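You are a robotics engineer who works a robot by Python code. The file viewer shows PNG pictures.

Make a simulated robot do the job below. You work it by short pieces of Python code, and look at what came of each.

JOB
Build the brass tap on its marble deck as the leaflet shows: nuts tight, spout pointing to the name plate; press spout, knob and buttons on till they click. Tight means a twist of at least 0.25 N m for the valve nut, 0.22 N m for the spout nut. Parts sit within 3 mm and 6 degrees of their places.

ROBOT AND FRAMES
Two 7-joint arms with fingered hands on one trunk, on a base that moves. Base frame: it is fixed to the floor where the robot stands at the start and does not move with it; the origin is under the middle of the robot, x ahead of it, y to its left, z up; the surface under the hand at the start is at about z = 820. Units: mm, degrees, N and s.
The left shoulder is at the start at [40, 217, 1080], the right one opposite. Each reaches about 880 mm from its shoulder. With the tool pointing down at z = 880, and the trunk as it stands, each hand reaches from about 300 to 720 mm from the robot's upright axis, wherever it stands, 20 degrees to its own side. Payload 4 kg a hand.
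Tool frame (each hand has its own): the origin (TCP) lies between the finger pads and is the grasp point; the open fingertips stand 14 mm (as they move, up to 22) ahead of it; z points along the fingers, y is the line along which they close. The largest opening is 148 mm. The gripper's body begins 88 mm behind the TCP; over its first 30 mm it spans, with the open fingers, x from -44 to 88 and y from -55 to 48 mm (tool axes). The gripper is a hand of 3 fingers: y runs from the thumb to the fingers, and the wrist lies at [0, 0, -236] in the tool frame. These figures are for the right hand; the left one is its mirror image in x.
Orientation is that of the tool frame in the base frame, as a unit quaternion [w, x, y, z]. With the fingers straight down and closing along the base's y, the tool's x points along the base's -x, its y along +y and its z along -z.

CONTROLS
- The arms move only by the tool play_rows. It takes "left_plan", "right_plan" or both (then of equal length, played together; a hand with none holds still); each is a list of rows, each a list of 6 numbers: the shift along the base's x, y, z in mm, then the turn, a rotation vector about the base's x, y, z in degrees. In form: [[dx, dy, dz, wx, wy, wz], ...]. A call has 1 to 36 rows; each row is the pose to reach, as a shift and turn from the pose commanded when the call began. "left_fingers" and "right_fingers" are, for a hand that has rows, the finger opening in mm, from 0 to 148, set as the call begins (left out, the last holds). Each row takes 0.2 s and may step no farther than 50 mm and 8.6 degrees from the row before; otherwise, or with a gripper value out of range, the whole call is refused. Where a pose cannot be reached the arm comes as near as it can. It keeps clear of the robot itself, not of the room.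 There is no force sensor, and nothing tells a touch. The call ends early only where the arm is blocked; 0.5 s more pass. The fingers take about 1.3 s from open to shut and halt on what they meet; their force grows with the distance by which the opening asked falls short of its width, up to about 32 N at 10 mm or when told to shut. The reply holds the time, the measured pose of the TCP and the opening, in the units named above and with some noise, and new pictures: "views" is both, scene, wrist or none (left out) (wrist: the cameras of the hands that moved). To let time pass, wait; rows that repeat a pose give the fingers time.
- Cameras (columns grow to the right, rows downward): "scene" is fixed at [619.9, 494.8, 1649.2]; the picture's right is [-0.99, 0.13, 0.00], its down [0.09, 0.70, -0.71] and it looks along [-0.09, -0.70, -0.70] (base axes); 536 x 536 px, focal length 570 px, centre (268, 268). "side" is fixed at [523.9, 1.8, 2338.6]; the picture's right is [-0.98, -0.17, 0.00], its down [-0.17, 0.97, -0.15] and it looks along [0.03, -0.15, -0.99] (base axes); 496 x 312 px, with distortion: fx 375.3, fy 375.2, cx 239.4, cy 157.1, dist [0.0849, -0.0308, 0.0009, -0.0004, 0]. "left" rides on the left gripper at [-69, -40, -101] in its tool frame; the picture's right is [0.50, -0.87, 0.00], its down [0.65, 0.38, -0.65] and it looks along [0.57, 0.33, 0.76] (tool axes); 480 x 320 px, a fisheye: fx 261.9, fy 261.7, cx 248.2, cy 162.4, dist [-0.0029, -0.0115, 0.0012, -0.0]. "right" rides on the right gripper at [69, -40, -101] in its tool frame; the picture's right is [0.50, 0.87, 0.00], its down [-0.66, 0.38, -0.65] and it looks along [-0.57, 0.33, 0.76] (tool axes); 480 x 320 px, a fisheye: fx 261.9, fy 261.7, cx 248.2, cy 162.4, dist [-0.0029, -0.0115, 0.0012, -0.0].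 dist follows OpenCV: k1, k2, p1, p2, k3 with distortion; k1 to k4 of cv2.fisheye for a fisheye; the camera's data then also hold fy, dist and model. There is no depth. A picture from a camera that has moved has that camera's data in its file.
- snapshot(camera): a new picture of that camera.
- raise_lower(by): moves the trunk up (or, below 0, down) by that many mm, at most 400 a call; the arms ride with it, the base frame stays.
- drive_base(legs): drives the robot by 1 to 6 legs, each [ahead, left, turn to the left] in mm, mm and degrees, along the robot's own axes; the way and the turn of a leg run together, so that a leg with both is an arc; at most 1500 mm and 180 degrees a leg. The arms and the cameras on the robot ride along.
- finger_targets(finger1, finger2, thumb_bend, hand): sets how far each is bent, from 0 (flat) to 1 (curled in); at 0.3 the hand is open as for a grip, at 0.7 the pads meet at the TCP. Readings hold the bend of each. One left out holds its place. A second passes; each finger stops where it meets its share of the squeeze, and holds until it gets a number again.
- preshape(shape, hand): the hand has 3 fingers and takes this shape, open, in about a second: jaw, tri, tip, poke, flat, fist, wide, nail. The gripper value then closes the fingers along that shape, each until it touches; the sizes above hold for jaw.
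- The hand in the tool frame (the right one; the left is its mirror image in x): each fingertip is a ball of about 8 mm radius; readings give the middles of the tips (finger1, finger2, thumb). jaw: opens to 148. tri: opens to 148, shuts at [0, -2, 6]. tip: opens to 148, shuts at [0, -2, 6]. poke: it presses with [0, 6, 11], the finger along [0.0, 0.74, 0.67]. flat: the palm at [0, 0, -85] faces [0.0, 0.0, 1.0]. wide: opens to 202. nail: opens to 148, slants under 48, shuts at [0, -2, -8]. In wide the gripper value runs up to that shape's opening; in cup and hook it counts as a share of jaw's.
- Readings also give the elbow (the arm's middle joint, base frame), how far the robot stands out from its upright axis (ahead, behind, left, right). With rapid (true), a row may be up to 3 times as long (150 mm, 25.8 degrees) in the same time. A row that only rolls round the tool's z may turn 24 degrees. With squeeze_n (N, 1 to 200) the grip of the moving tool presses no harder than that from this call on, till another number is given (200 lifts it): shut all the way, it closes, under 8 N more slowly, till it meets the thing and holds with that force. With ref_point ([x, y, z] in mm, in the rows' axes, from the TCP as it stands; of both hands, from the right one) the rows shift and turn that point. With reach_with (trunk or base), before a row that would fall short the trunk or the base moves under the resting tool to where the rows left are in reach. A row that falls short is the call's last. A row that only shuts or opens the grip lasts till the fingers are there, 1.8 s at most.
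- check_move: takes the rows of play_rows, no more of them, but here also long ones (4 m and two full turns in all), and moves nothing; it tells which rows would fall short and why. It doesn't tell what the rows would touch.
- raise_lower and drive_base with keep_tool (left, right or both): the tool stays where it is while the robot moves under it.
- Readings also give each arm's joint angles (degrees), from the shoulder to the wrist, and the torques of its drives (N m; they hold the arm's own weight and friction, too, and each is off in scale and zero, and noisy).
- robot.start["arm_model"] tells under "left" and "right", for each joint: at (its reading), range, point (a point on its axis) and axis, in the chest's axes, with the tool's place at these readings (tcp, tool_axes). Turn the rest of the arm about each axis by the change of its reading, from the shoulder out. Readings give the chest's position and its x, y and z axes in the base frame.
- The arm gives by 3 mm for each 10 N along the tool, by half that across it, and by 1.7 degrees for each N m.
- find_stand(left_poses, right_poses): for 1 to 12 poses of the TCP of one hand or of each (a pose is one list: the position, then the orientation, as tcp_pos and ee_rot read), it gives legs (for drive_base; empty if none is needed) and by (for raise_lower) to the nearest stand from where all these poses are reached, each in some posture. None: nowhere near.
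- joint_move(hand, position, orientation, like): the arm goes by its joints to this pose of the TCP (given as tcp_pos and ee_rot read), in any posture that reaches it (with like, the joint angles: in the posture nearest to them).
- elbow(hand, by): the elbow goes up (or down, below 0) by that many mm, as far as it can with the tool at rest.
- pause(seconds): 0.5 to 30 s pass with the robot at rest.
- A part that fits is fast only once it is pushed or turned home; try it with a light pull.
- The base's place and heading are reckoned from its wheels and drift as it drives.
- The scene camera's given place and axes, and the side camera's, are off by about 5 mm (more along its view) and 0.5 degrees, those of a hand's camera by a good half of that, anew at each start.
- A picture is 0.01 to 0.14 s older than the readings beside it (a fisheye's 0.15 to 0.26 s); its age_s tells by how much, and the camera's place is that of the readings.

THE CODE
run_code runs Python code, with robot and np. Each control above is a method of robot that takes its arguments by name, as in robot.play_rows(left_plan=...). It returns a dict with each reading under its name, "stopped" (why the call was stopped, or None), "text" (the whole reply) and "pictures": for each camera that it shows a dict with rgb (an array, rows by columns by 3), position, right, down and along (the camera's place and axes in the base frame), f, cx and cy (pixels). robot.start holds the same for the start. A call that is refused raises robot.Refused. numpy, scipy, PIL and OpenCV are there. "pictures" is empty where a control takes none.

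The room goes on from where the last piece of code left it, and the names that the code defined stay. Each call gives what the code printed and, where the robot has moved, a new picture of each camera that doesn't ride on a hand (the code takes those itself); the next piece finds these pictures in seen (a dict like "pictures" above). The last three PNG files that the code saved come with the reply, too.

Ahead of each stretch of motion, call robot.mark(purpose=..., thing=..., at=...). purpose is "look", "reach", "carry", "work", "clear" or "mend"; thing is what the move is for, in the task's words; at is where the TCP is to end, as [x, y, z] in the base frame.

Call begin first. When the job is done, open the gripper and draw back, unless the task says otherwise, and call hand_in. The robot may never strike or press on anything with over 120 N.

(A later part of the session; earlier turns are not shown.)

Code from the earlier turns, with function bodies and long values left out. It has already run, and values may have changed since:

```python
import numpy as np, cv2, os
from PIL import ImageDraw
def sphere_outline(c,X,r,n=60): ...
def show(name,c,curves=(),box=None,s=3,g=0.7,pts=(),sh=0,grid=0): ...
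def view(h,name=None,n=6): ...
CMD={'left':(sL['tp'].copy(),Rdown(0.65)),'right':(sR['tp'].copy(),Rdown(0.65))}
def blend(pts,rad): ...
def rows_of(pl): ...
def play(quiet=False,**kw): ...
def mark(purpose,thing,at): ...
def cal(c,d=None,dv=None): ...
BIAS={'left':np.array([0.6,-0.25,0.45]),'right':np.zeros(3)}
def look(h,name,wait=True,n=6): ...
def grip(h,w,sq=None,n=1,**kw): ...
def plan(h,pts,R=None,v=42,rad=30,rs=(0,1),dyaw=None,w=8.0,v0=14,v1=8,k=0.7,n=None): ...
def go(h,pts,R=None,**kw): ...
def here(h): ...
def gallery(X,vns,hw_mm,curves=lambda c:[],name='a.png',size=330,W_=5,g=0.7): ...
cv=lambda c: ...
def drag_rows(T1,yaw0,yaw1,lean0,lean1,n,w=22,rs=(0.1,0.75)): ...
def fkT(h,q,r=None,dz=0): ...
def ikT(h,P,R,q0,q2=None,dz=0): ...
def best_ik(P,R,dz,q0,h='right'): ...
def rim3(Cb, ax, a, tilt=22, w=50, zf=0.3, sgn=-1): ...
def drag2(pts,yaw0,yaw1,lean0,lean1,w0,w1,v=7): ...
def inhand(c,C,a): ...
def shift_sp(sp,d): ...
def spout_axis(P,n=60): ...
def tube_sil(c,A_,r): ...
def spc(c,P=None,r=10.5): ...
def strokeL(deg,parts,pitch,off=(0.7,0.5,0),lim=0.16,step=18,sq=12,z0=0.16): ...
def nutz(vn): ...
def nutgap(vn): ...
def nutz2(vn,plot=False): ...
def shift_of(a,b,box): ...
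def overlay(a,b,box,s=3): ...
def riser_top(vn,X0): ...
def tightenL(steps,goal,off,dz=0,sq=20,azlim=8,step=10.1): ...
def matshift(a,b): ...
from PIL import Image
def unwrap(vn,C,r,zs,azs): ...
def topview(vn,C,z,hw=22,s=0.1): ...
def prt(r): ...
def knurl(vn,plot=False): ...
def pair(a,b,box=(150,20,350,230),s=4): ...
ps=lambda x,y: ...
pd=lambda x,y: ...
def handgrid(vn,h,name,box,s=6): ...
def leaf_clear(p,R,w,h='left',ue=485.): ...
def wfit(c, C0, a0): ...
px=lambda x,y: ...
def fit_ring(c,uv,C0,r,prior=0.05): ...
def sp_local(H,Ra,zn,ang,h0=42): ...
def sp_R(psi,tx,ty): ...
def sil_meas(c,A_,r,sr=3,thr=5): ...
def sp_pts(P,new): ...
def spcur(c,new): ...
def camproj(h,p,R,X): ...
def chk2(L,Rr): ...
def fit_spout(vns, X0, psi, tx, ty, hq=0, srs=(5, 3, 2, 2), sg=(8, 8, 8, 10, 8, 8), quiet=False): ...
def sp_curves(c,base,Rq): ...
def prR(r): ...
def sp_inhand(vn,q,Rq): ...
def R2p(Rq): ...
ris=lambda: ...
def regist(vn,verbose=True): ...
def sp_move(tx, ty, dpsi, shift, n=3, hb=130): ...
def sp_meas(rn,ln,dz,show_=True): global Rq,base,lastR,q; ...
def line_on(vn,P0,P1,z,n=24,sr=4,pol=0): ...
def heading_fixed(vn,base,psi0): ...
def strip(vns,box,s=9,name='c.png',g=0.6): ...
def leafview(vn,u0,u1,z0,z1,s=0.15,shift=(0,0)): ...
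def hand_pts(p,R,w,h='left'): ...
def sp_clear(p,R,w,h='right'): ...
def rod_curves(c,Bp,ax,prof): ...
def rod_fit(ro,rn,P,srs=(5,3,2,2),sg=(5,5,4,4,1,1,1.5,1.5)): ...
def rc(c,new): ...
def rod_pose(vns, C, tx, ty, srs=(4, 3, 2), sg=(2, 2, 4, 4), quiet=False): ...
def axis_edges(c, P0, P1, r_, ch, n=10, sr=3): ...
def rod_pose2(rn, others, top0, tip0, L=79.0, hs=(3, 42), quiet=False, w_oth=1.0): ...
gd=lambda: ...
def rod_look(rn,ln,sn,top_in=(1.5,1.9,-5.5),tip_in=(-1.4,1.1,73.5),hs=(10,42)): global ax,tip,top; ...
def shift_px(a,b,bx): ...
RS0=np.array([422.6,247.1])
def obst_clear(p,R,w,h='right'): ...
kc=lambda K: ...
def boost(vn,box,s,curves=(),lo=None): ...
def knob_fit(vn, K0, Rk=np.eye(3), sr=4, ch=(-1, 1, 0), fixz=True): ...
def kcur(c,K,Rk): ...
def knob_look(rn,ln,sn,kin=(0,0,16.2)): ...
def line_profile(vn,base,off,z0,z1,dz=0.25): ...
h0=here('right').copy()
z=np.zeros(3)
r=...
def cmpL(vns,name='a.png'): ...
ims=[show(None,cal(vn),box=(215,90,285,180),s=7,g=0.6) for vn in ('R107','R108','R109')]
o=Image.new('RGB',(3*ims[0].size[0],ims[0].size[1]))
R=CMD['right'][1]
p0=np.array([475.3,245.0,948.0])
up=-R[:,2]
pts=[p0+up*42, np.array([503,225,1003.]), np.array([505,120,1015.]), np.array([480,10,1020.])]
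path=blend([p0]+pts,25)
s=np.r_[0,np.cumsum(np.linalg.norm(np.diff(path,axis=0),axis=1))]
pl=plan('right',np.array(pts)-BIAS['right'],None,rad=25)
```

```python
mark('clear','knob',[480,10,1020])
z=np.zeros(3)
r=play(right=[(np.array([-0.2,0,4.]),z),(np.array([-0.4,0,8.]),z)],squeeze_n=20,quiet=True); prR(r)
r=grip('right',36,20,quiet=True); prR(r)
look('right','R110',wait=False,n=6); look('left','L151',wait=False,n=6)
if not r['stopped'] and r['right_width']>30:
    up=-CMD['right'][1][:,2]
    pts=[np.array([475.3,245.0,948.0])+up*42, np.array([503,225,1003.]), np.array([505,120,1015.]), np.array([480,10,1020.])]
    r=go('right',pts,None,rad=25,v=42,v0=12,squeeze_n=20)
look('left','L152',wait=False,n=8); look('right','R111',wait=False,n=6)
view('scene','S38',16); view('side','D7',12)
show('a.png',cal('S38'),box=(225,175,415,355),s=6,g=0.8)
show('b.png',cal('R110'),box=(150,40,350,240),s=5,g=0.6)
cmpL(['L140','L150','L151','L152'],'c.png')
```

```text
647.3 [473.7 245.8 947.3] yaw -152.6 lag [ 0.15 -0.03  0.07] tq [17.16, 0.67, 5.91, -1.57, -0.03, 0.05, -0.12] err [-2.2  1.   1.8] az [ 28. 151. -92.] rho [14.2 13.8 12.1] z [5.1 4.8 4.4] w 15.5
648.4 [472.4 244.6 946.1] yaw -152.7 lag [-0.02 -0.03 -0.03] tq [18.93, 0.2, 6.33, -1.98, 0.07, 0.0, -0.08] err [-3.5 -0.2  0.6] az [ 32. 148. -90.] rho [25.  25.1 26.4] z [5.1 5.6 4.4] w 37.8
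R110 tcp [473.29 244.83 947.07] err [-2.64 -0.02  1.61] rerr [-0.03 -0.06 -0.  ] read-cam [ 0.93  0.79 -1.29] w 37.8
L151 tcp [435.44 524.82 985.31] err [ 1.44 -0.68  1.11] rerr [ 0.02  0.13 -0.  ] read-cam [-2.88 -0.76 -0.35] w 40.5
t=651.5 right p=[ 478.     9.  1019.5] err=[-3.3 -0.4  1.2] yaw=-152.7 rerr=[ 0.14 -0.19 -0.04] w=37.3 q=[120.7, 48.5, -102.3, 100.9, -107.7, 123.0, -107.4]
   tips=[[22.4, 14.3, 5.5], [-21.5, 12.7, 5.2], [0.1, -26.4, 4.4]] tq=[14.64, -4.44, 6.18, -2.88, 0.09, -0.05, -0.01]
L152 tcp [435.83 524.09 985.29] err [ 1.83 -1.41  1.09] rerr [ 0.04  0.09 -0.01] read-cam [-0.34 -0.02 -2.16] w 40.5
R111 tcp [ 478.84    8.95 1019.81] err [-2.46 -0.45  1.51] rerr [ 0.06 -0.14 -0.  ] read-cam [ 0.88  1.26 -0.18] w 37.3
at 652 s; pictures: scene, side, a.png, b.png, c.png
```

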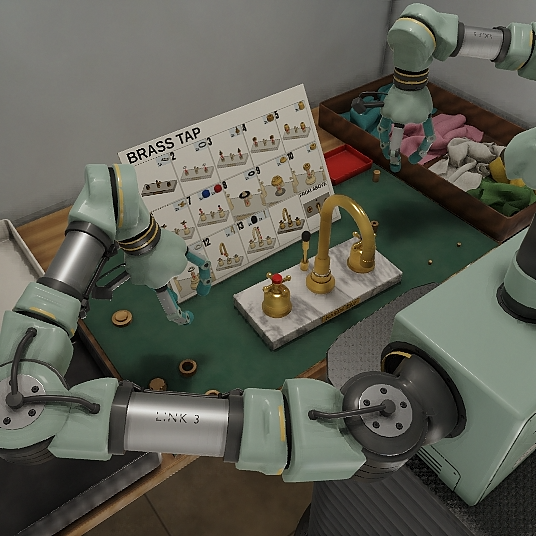

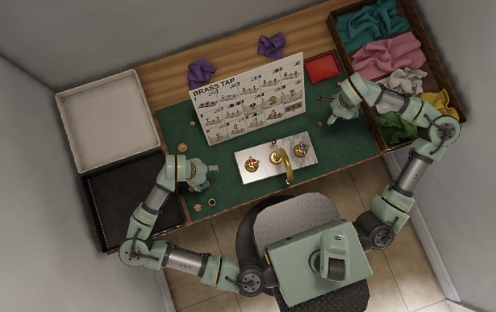

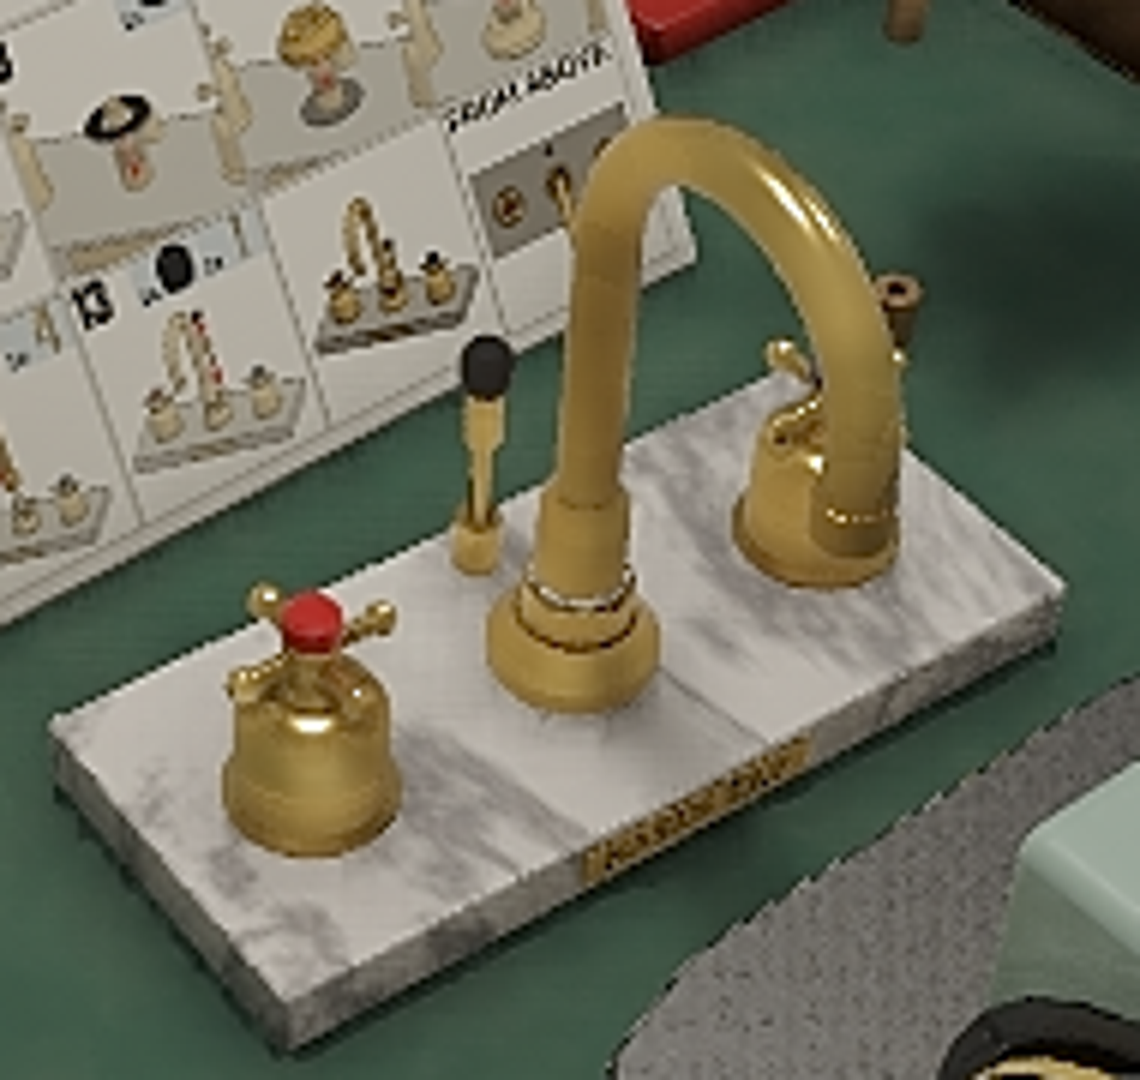

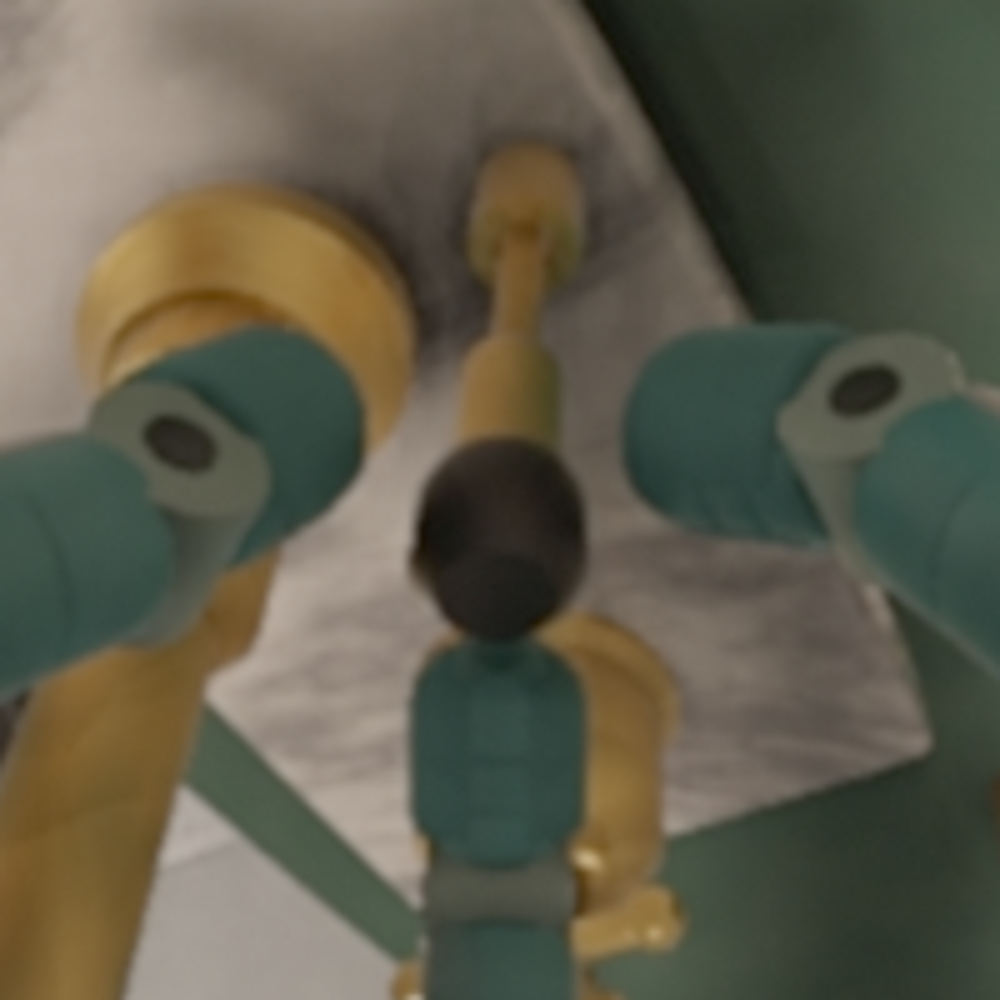

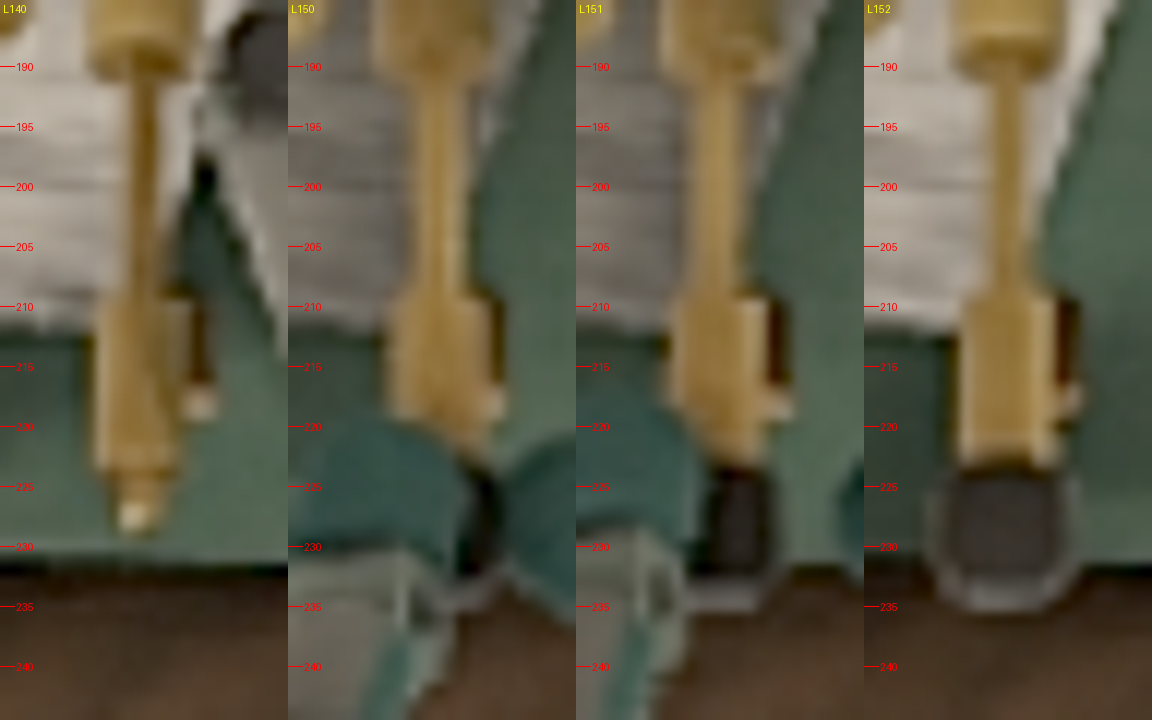

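```python
print(heading_fixed('S38',np.r_[RS0,896.],177))
show('a.png',cal('D7'),box=(225,122,330,195),s=14,g=0.8)
show('b.png',cal('L152'),s=3,g=0.7)
show('c.png',cal('R111'),s=3,g=0.7)
```

```text
S38 heading [177.13  -0.35   0.45] 108 0.12
(array([177.125,  -0.352,   0.451]), {'position': array([-126.728,  775.861, 1653.048]), 'right': array([-0.596, -0.803, -0.005]), 'down': array([-0.564,  0.423, -0.709]), 'along': array([ 0.572, -0.42 , -0.705]), 'f': 570.2, 'cx': np.float64(267.647729684869), 'cy': np.float64(268.4505048874989), 'age_s': 0.104, 'rgb': array([[[125.812, 128.375, 122.938],
        [125.812, 128.312, 123.75 ],
        [125.375, 128.188, 123.5  ],
        ...,
        [126.688, 128.188, 124.062],
        [127.375, 129.   , 125.062],
        [128.188, 129.688, 125.875]],

       [[125.812, 127.938, 123.125],
        [125.688, 128.25 , 123.688],
        [125.688, 128.75 , 124.   ],
        ...,
        [127.5  , 129.125, 124.25 ],
        [127.562, 129.375, 124.688],
        [127.75 , 129.438, 125.062]],

       [[126.188, 128.125, 123.312],
        [125.875, 128.125, 123.625],
        [125.875, 128.875, 124.188],
        ...,
        [127.312, 128.938, 123.875],
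        [127.125, 129.188, 123.938],
        [127.188, 129.062, 124.125]],

       ...,

       [[ 31.125,  30.062,  28.125],
        [ 31.   ,  29.875,  28.188],
        [ 30.562,  29.375,  27.875],
        ...,
        [ 30.625,  29.875,  26.75 ],
        [ 55.   ,  54.438,  51.688],
        [ 47.5  ,  46.812,  44.438]],

       [[ 30.812,  29.312,  27.562],
        [ 31.562,  30.25 ,  28.5  ],
        [ 31.375,  30.125,  28.562],
        ...,
        [ 17.562,  17.125,  14.125],
        [ 59.188,  59.062,  56.   ],
        [ 42.312,  42.25 ,  39.312]],

       [[ 30.812,  29.062,  27.375],
        [ 31.188,  29.812,  28.125],
        [ 32.5  ,  31.062,  29.625],
        ...,
        [ 66.875,  66.5  ,  63.375],
        [ 53.   ,  52.75 ,  48.938],
        [ 41.562,  41.   ,  37.312]]], shape=(536, 536, 3)), 'cam': 'scene'})
at 652 s; pictures: a.png, b.png, c.png
```

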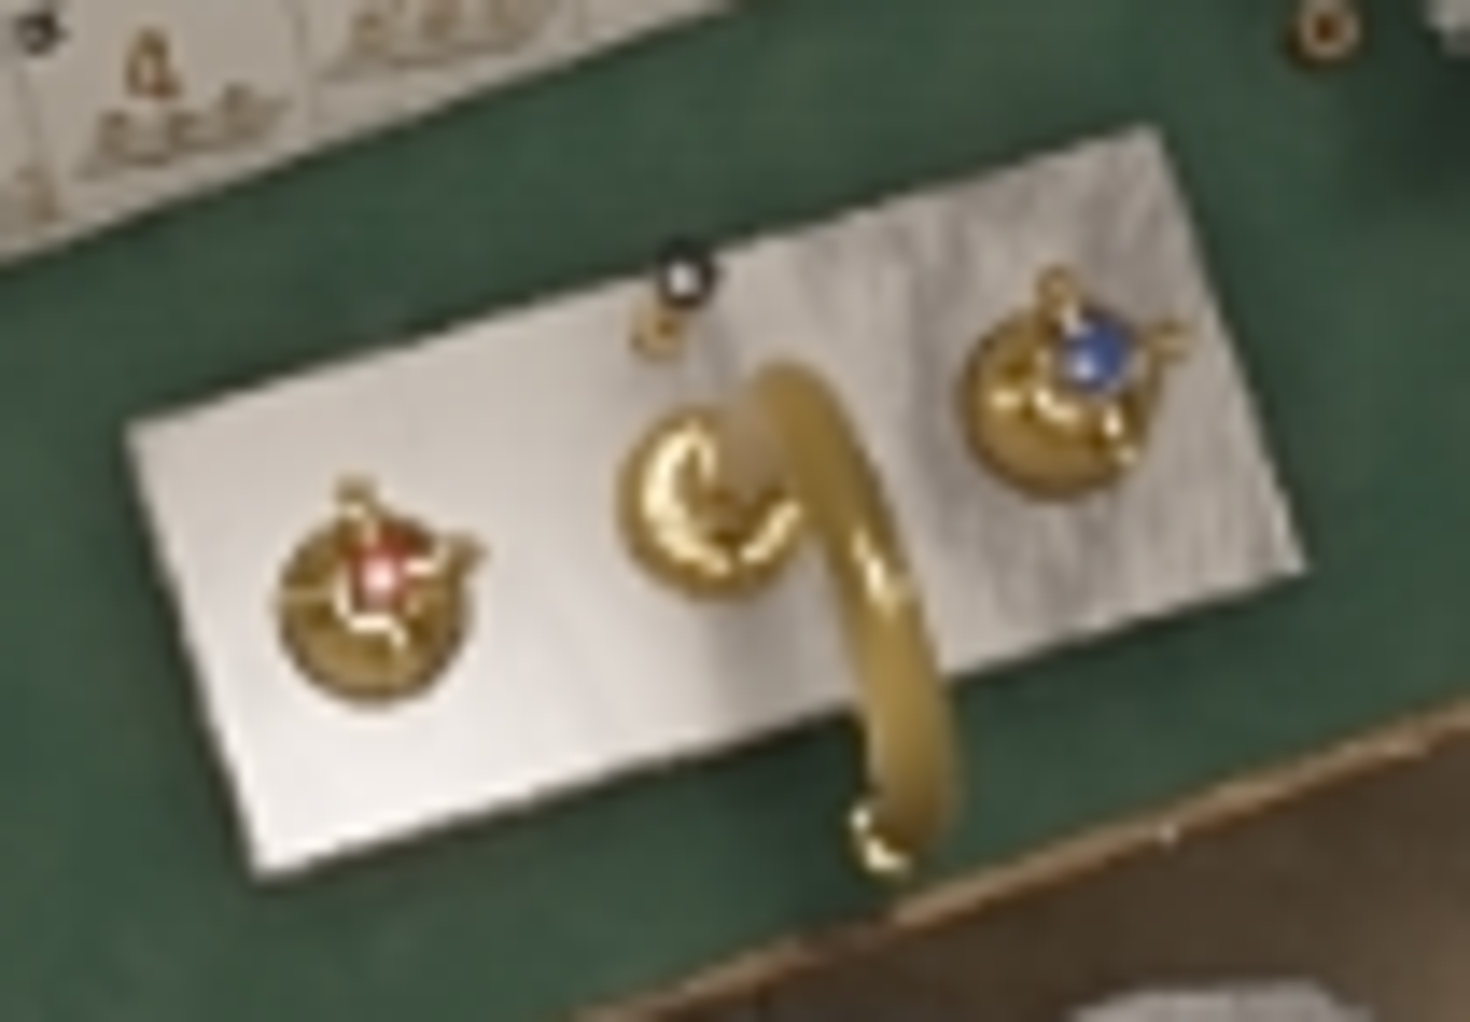

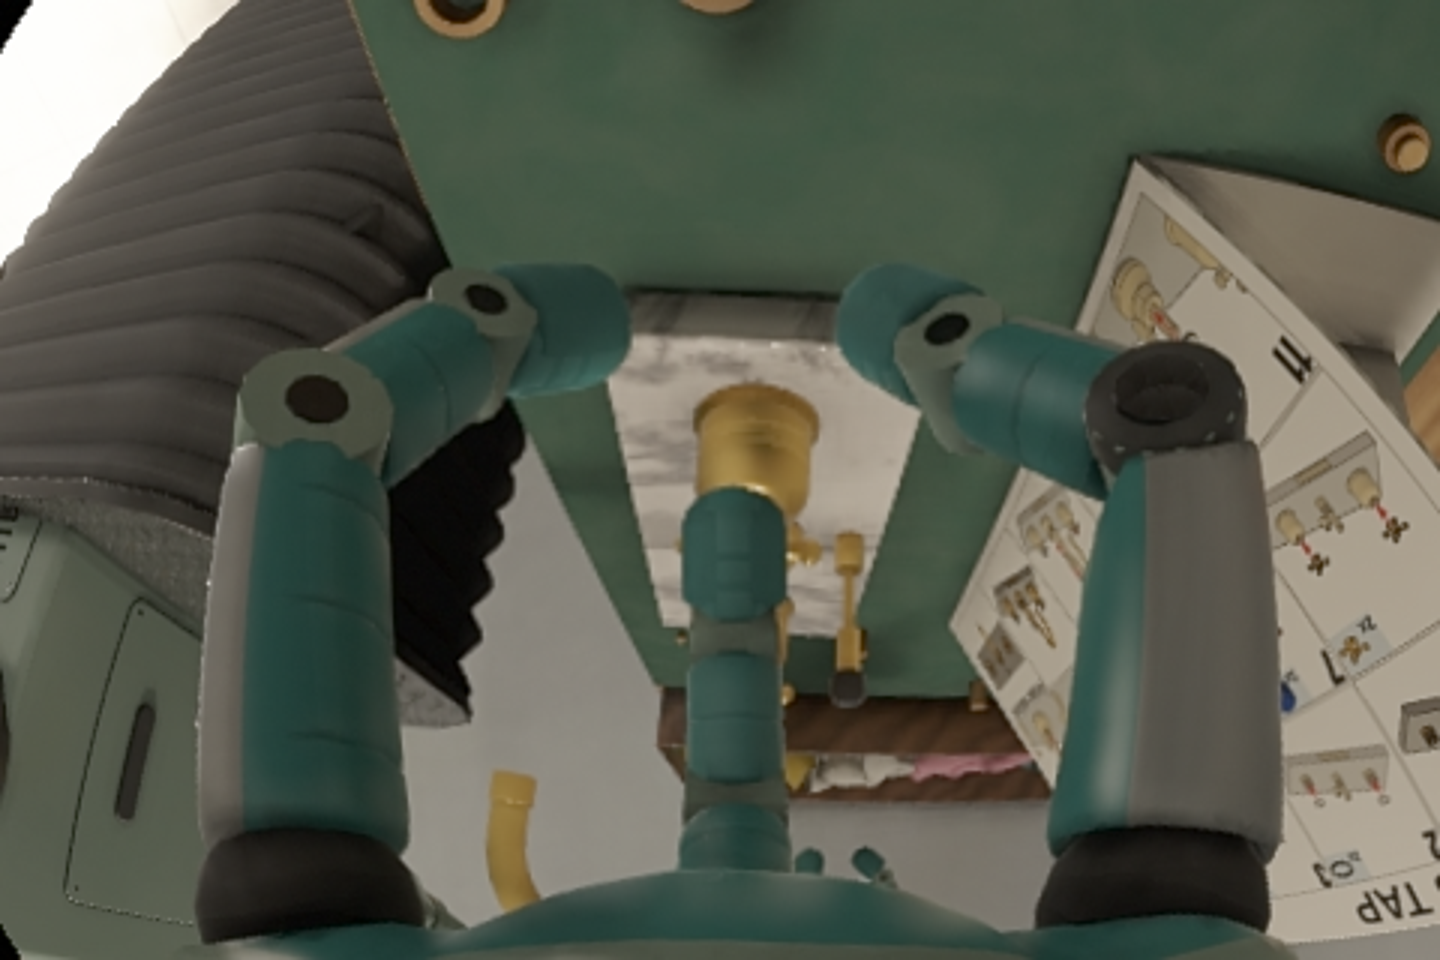

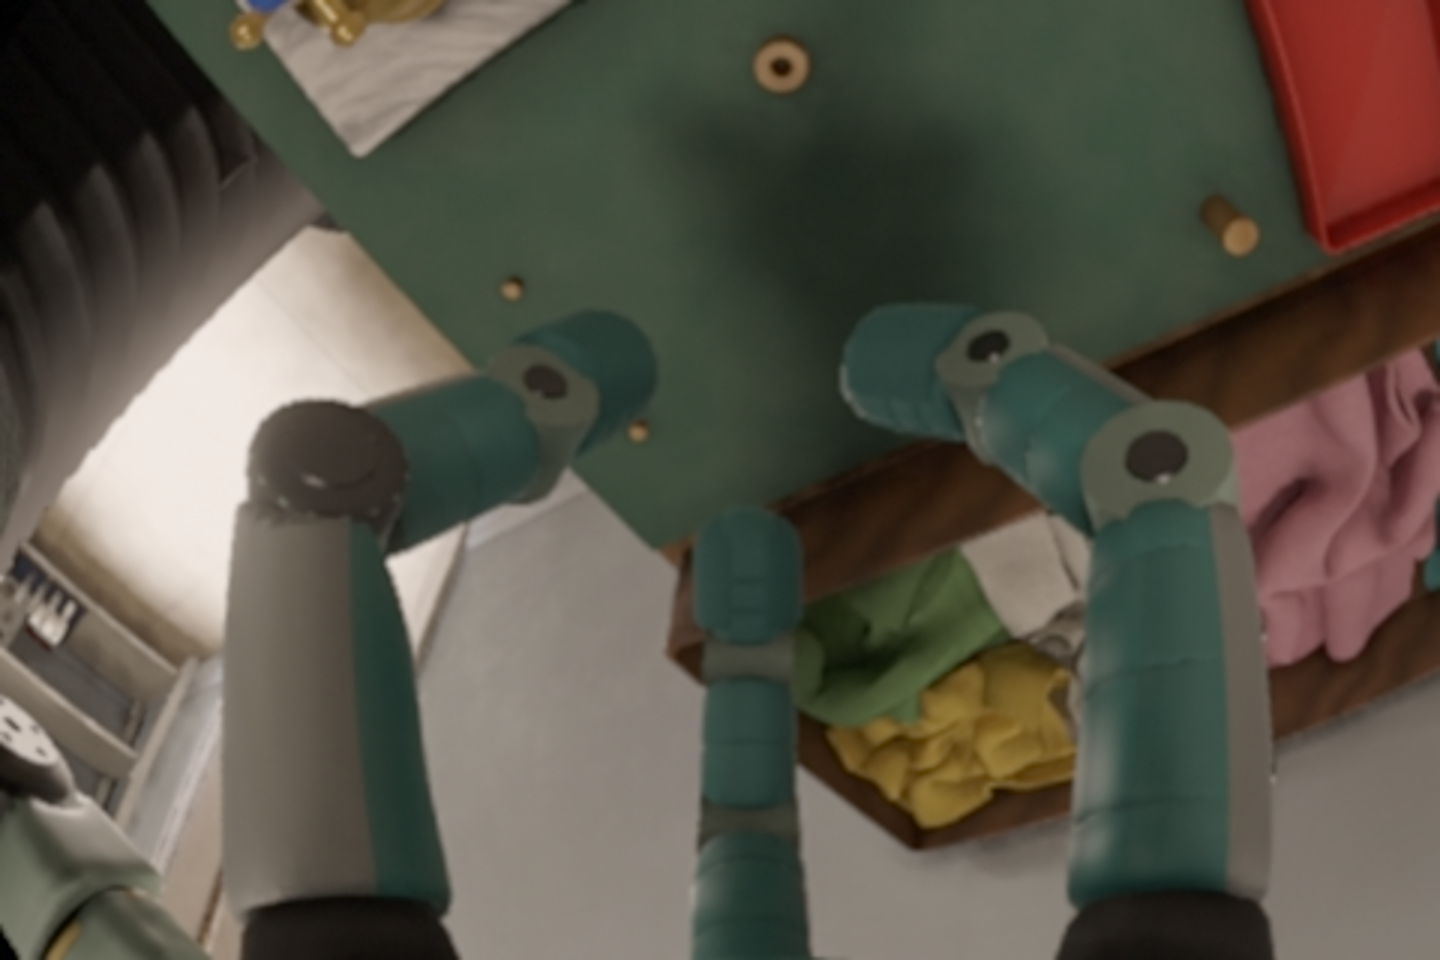

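```python
def hc(C): return lambda c:[np.vstack([sphere_outline(c,np.array([C[0]+23.8*np.cos(np.radians(-2.7+90*k)),C[1]+23.8*np.sin(np.radians(-2.7+90*k)),924.]),5.2,n=20) for k in range(4)])]
gallery(np.array([427.5,349.3,922.]),['S38','D7'],42,curves=hc((427.4,349.0)),name='h1.png',size=450,g=0.8)
gallery(np.array([417.8,145.2,922.]),['R111','D7'],42,curves=hc((417.8,145.2)),name='h2.png',size=450,g=0.8)
o=Image.new('RGB',(1800,450)); o.paste(Image.open('h1.png'),(0,0)); o.paste(Image.open('h2.png'),(900,0)); o.save('a.png')
s0=robot.start['pictures']
a=Image.fromarray(np.uint8(s0['side']['rgb'])).crop((40,0,480,270)).resize((1320,810),Image.LANCZOS)
b=Image.fromarray(np.uint8(np.clip(cal('D7')['rgb'],0,255))).crop((40,0,480,270)).resize((1320,810),Image.LANCZOS)
a.save('b.png'); b.save('c.png')
```

```text
at 652 s; pictures: a.png, b.png, c.png
```

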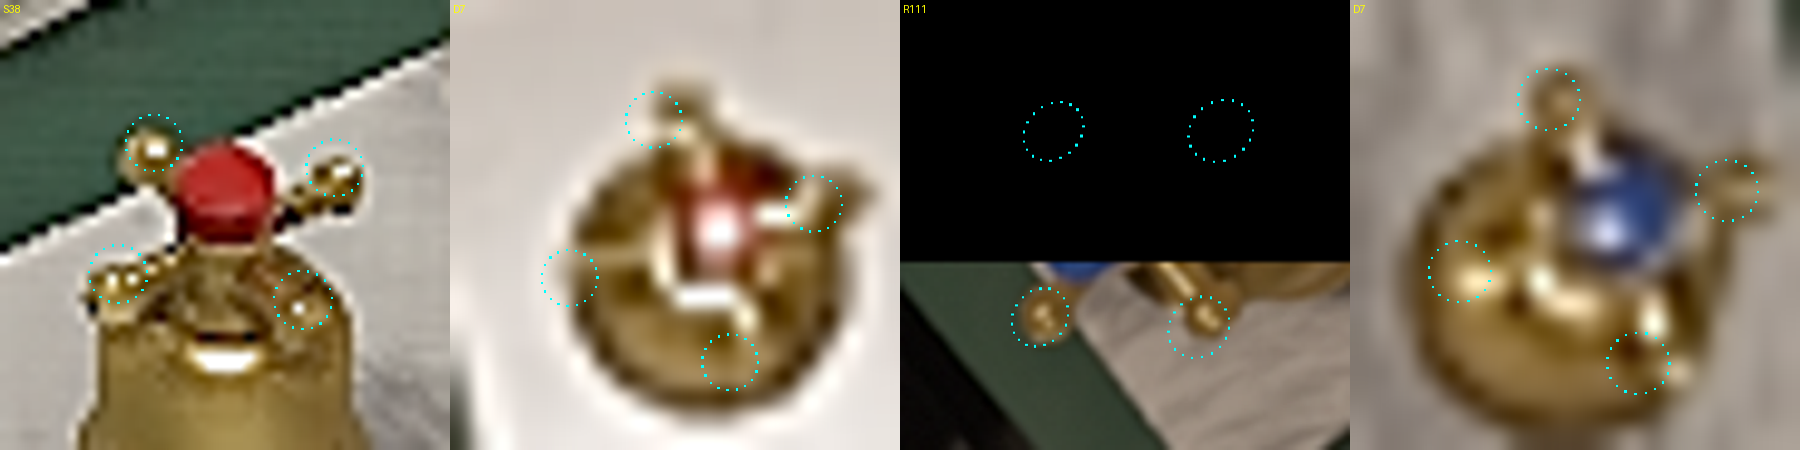

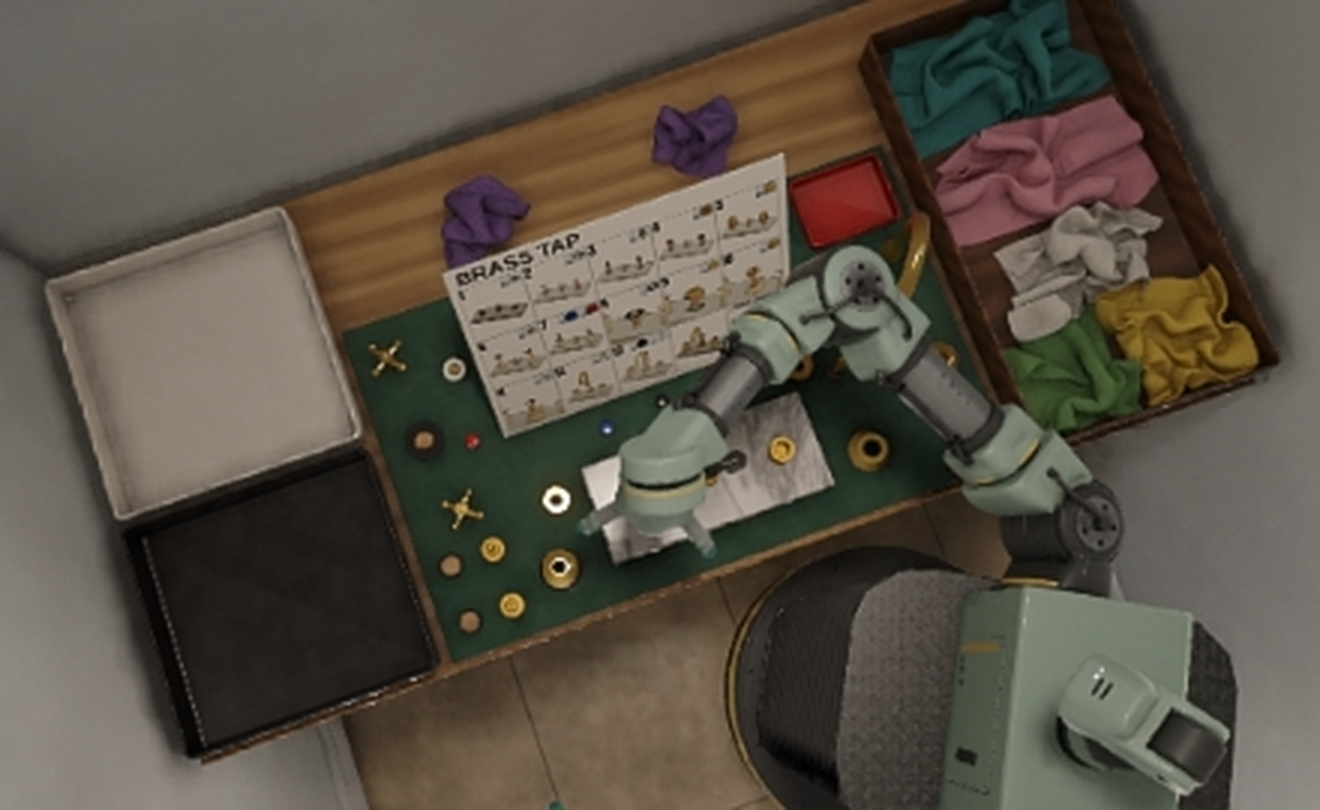

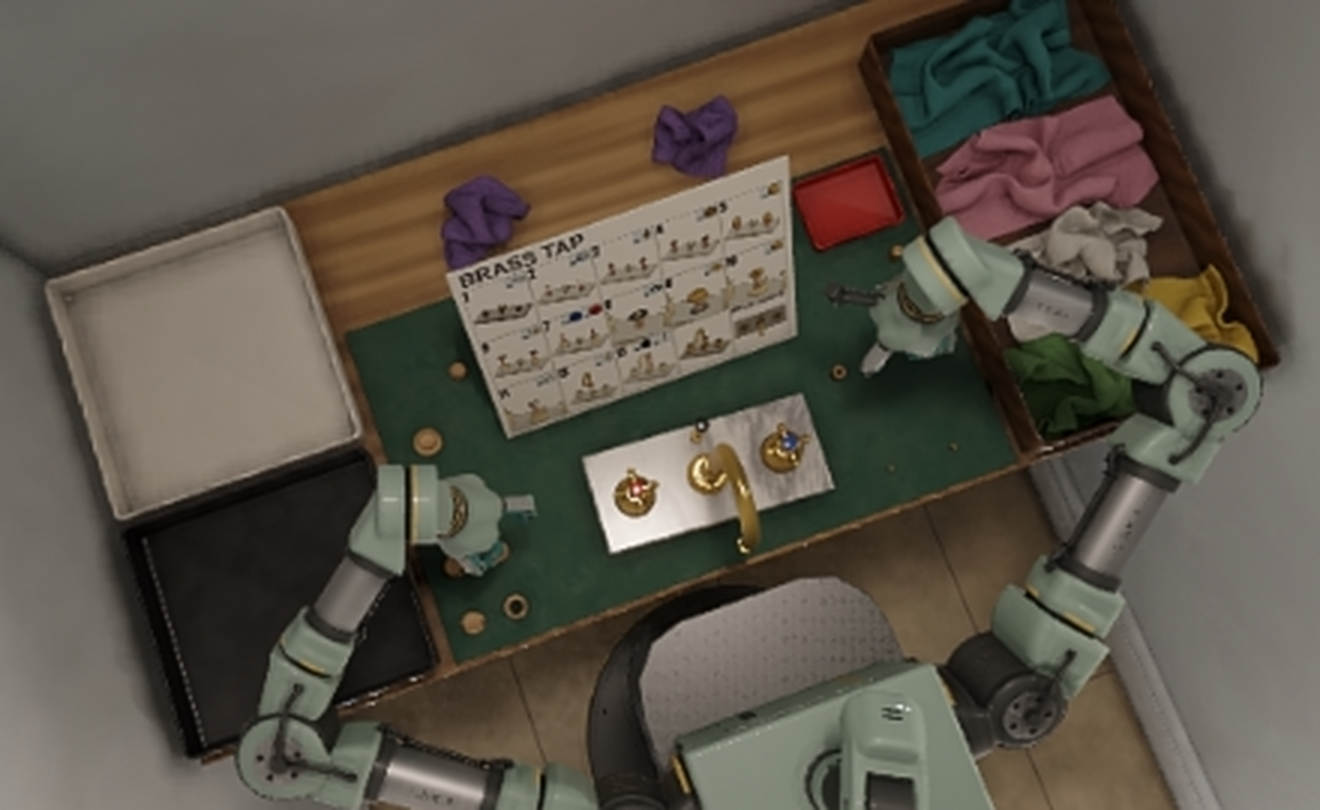

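Request:
hand_in()

```text
Handed in.
```

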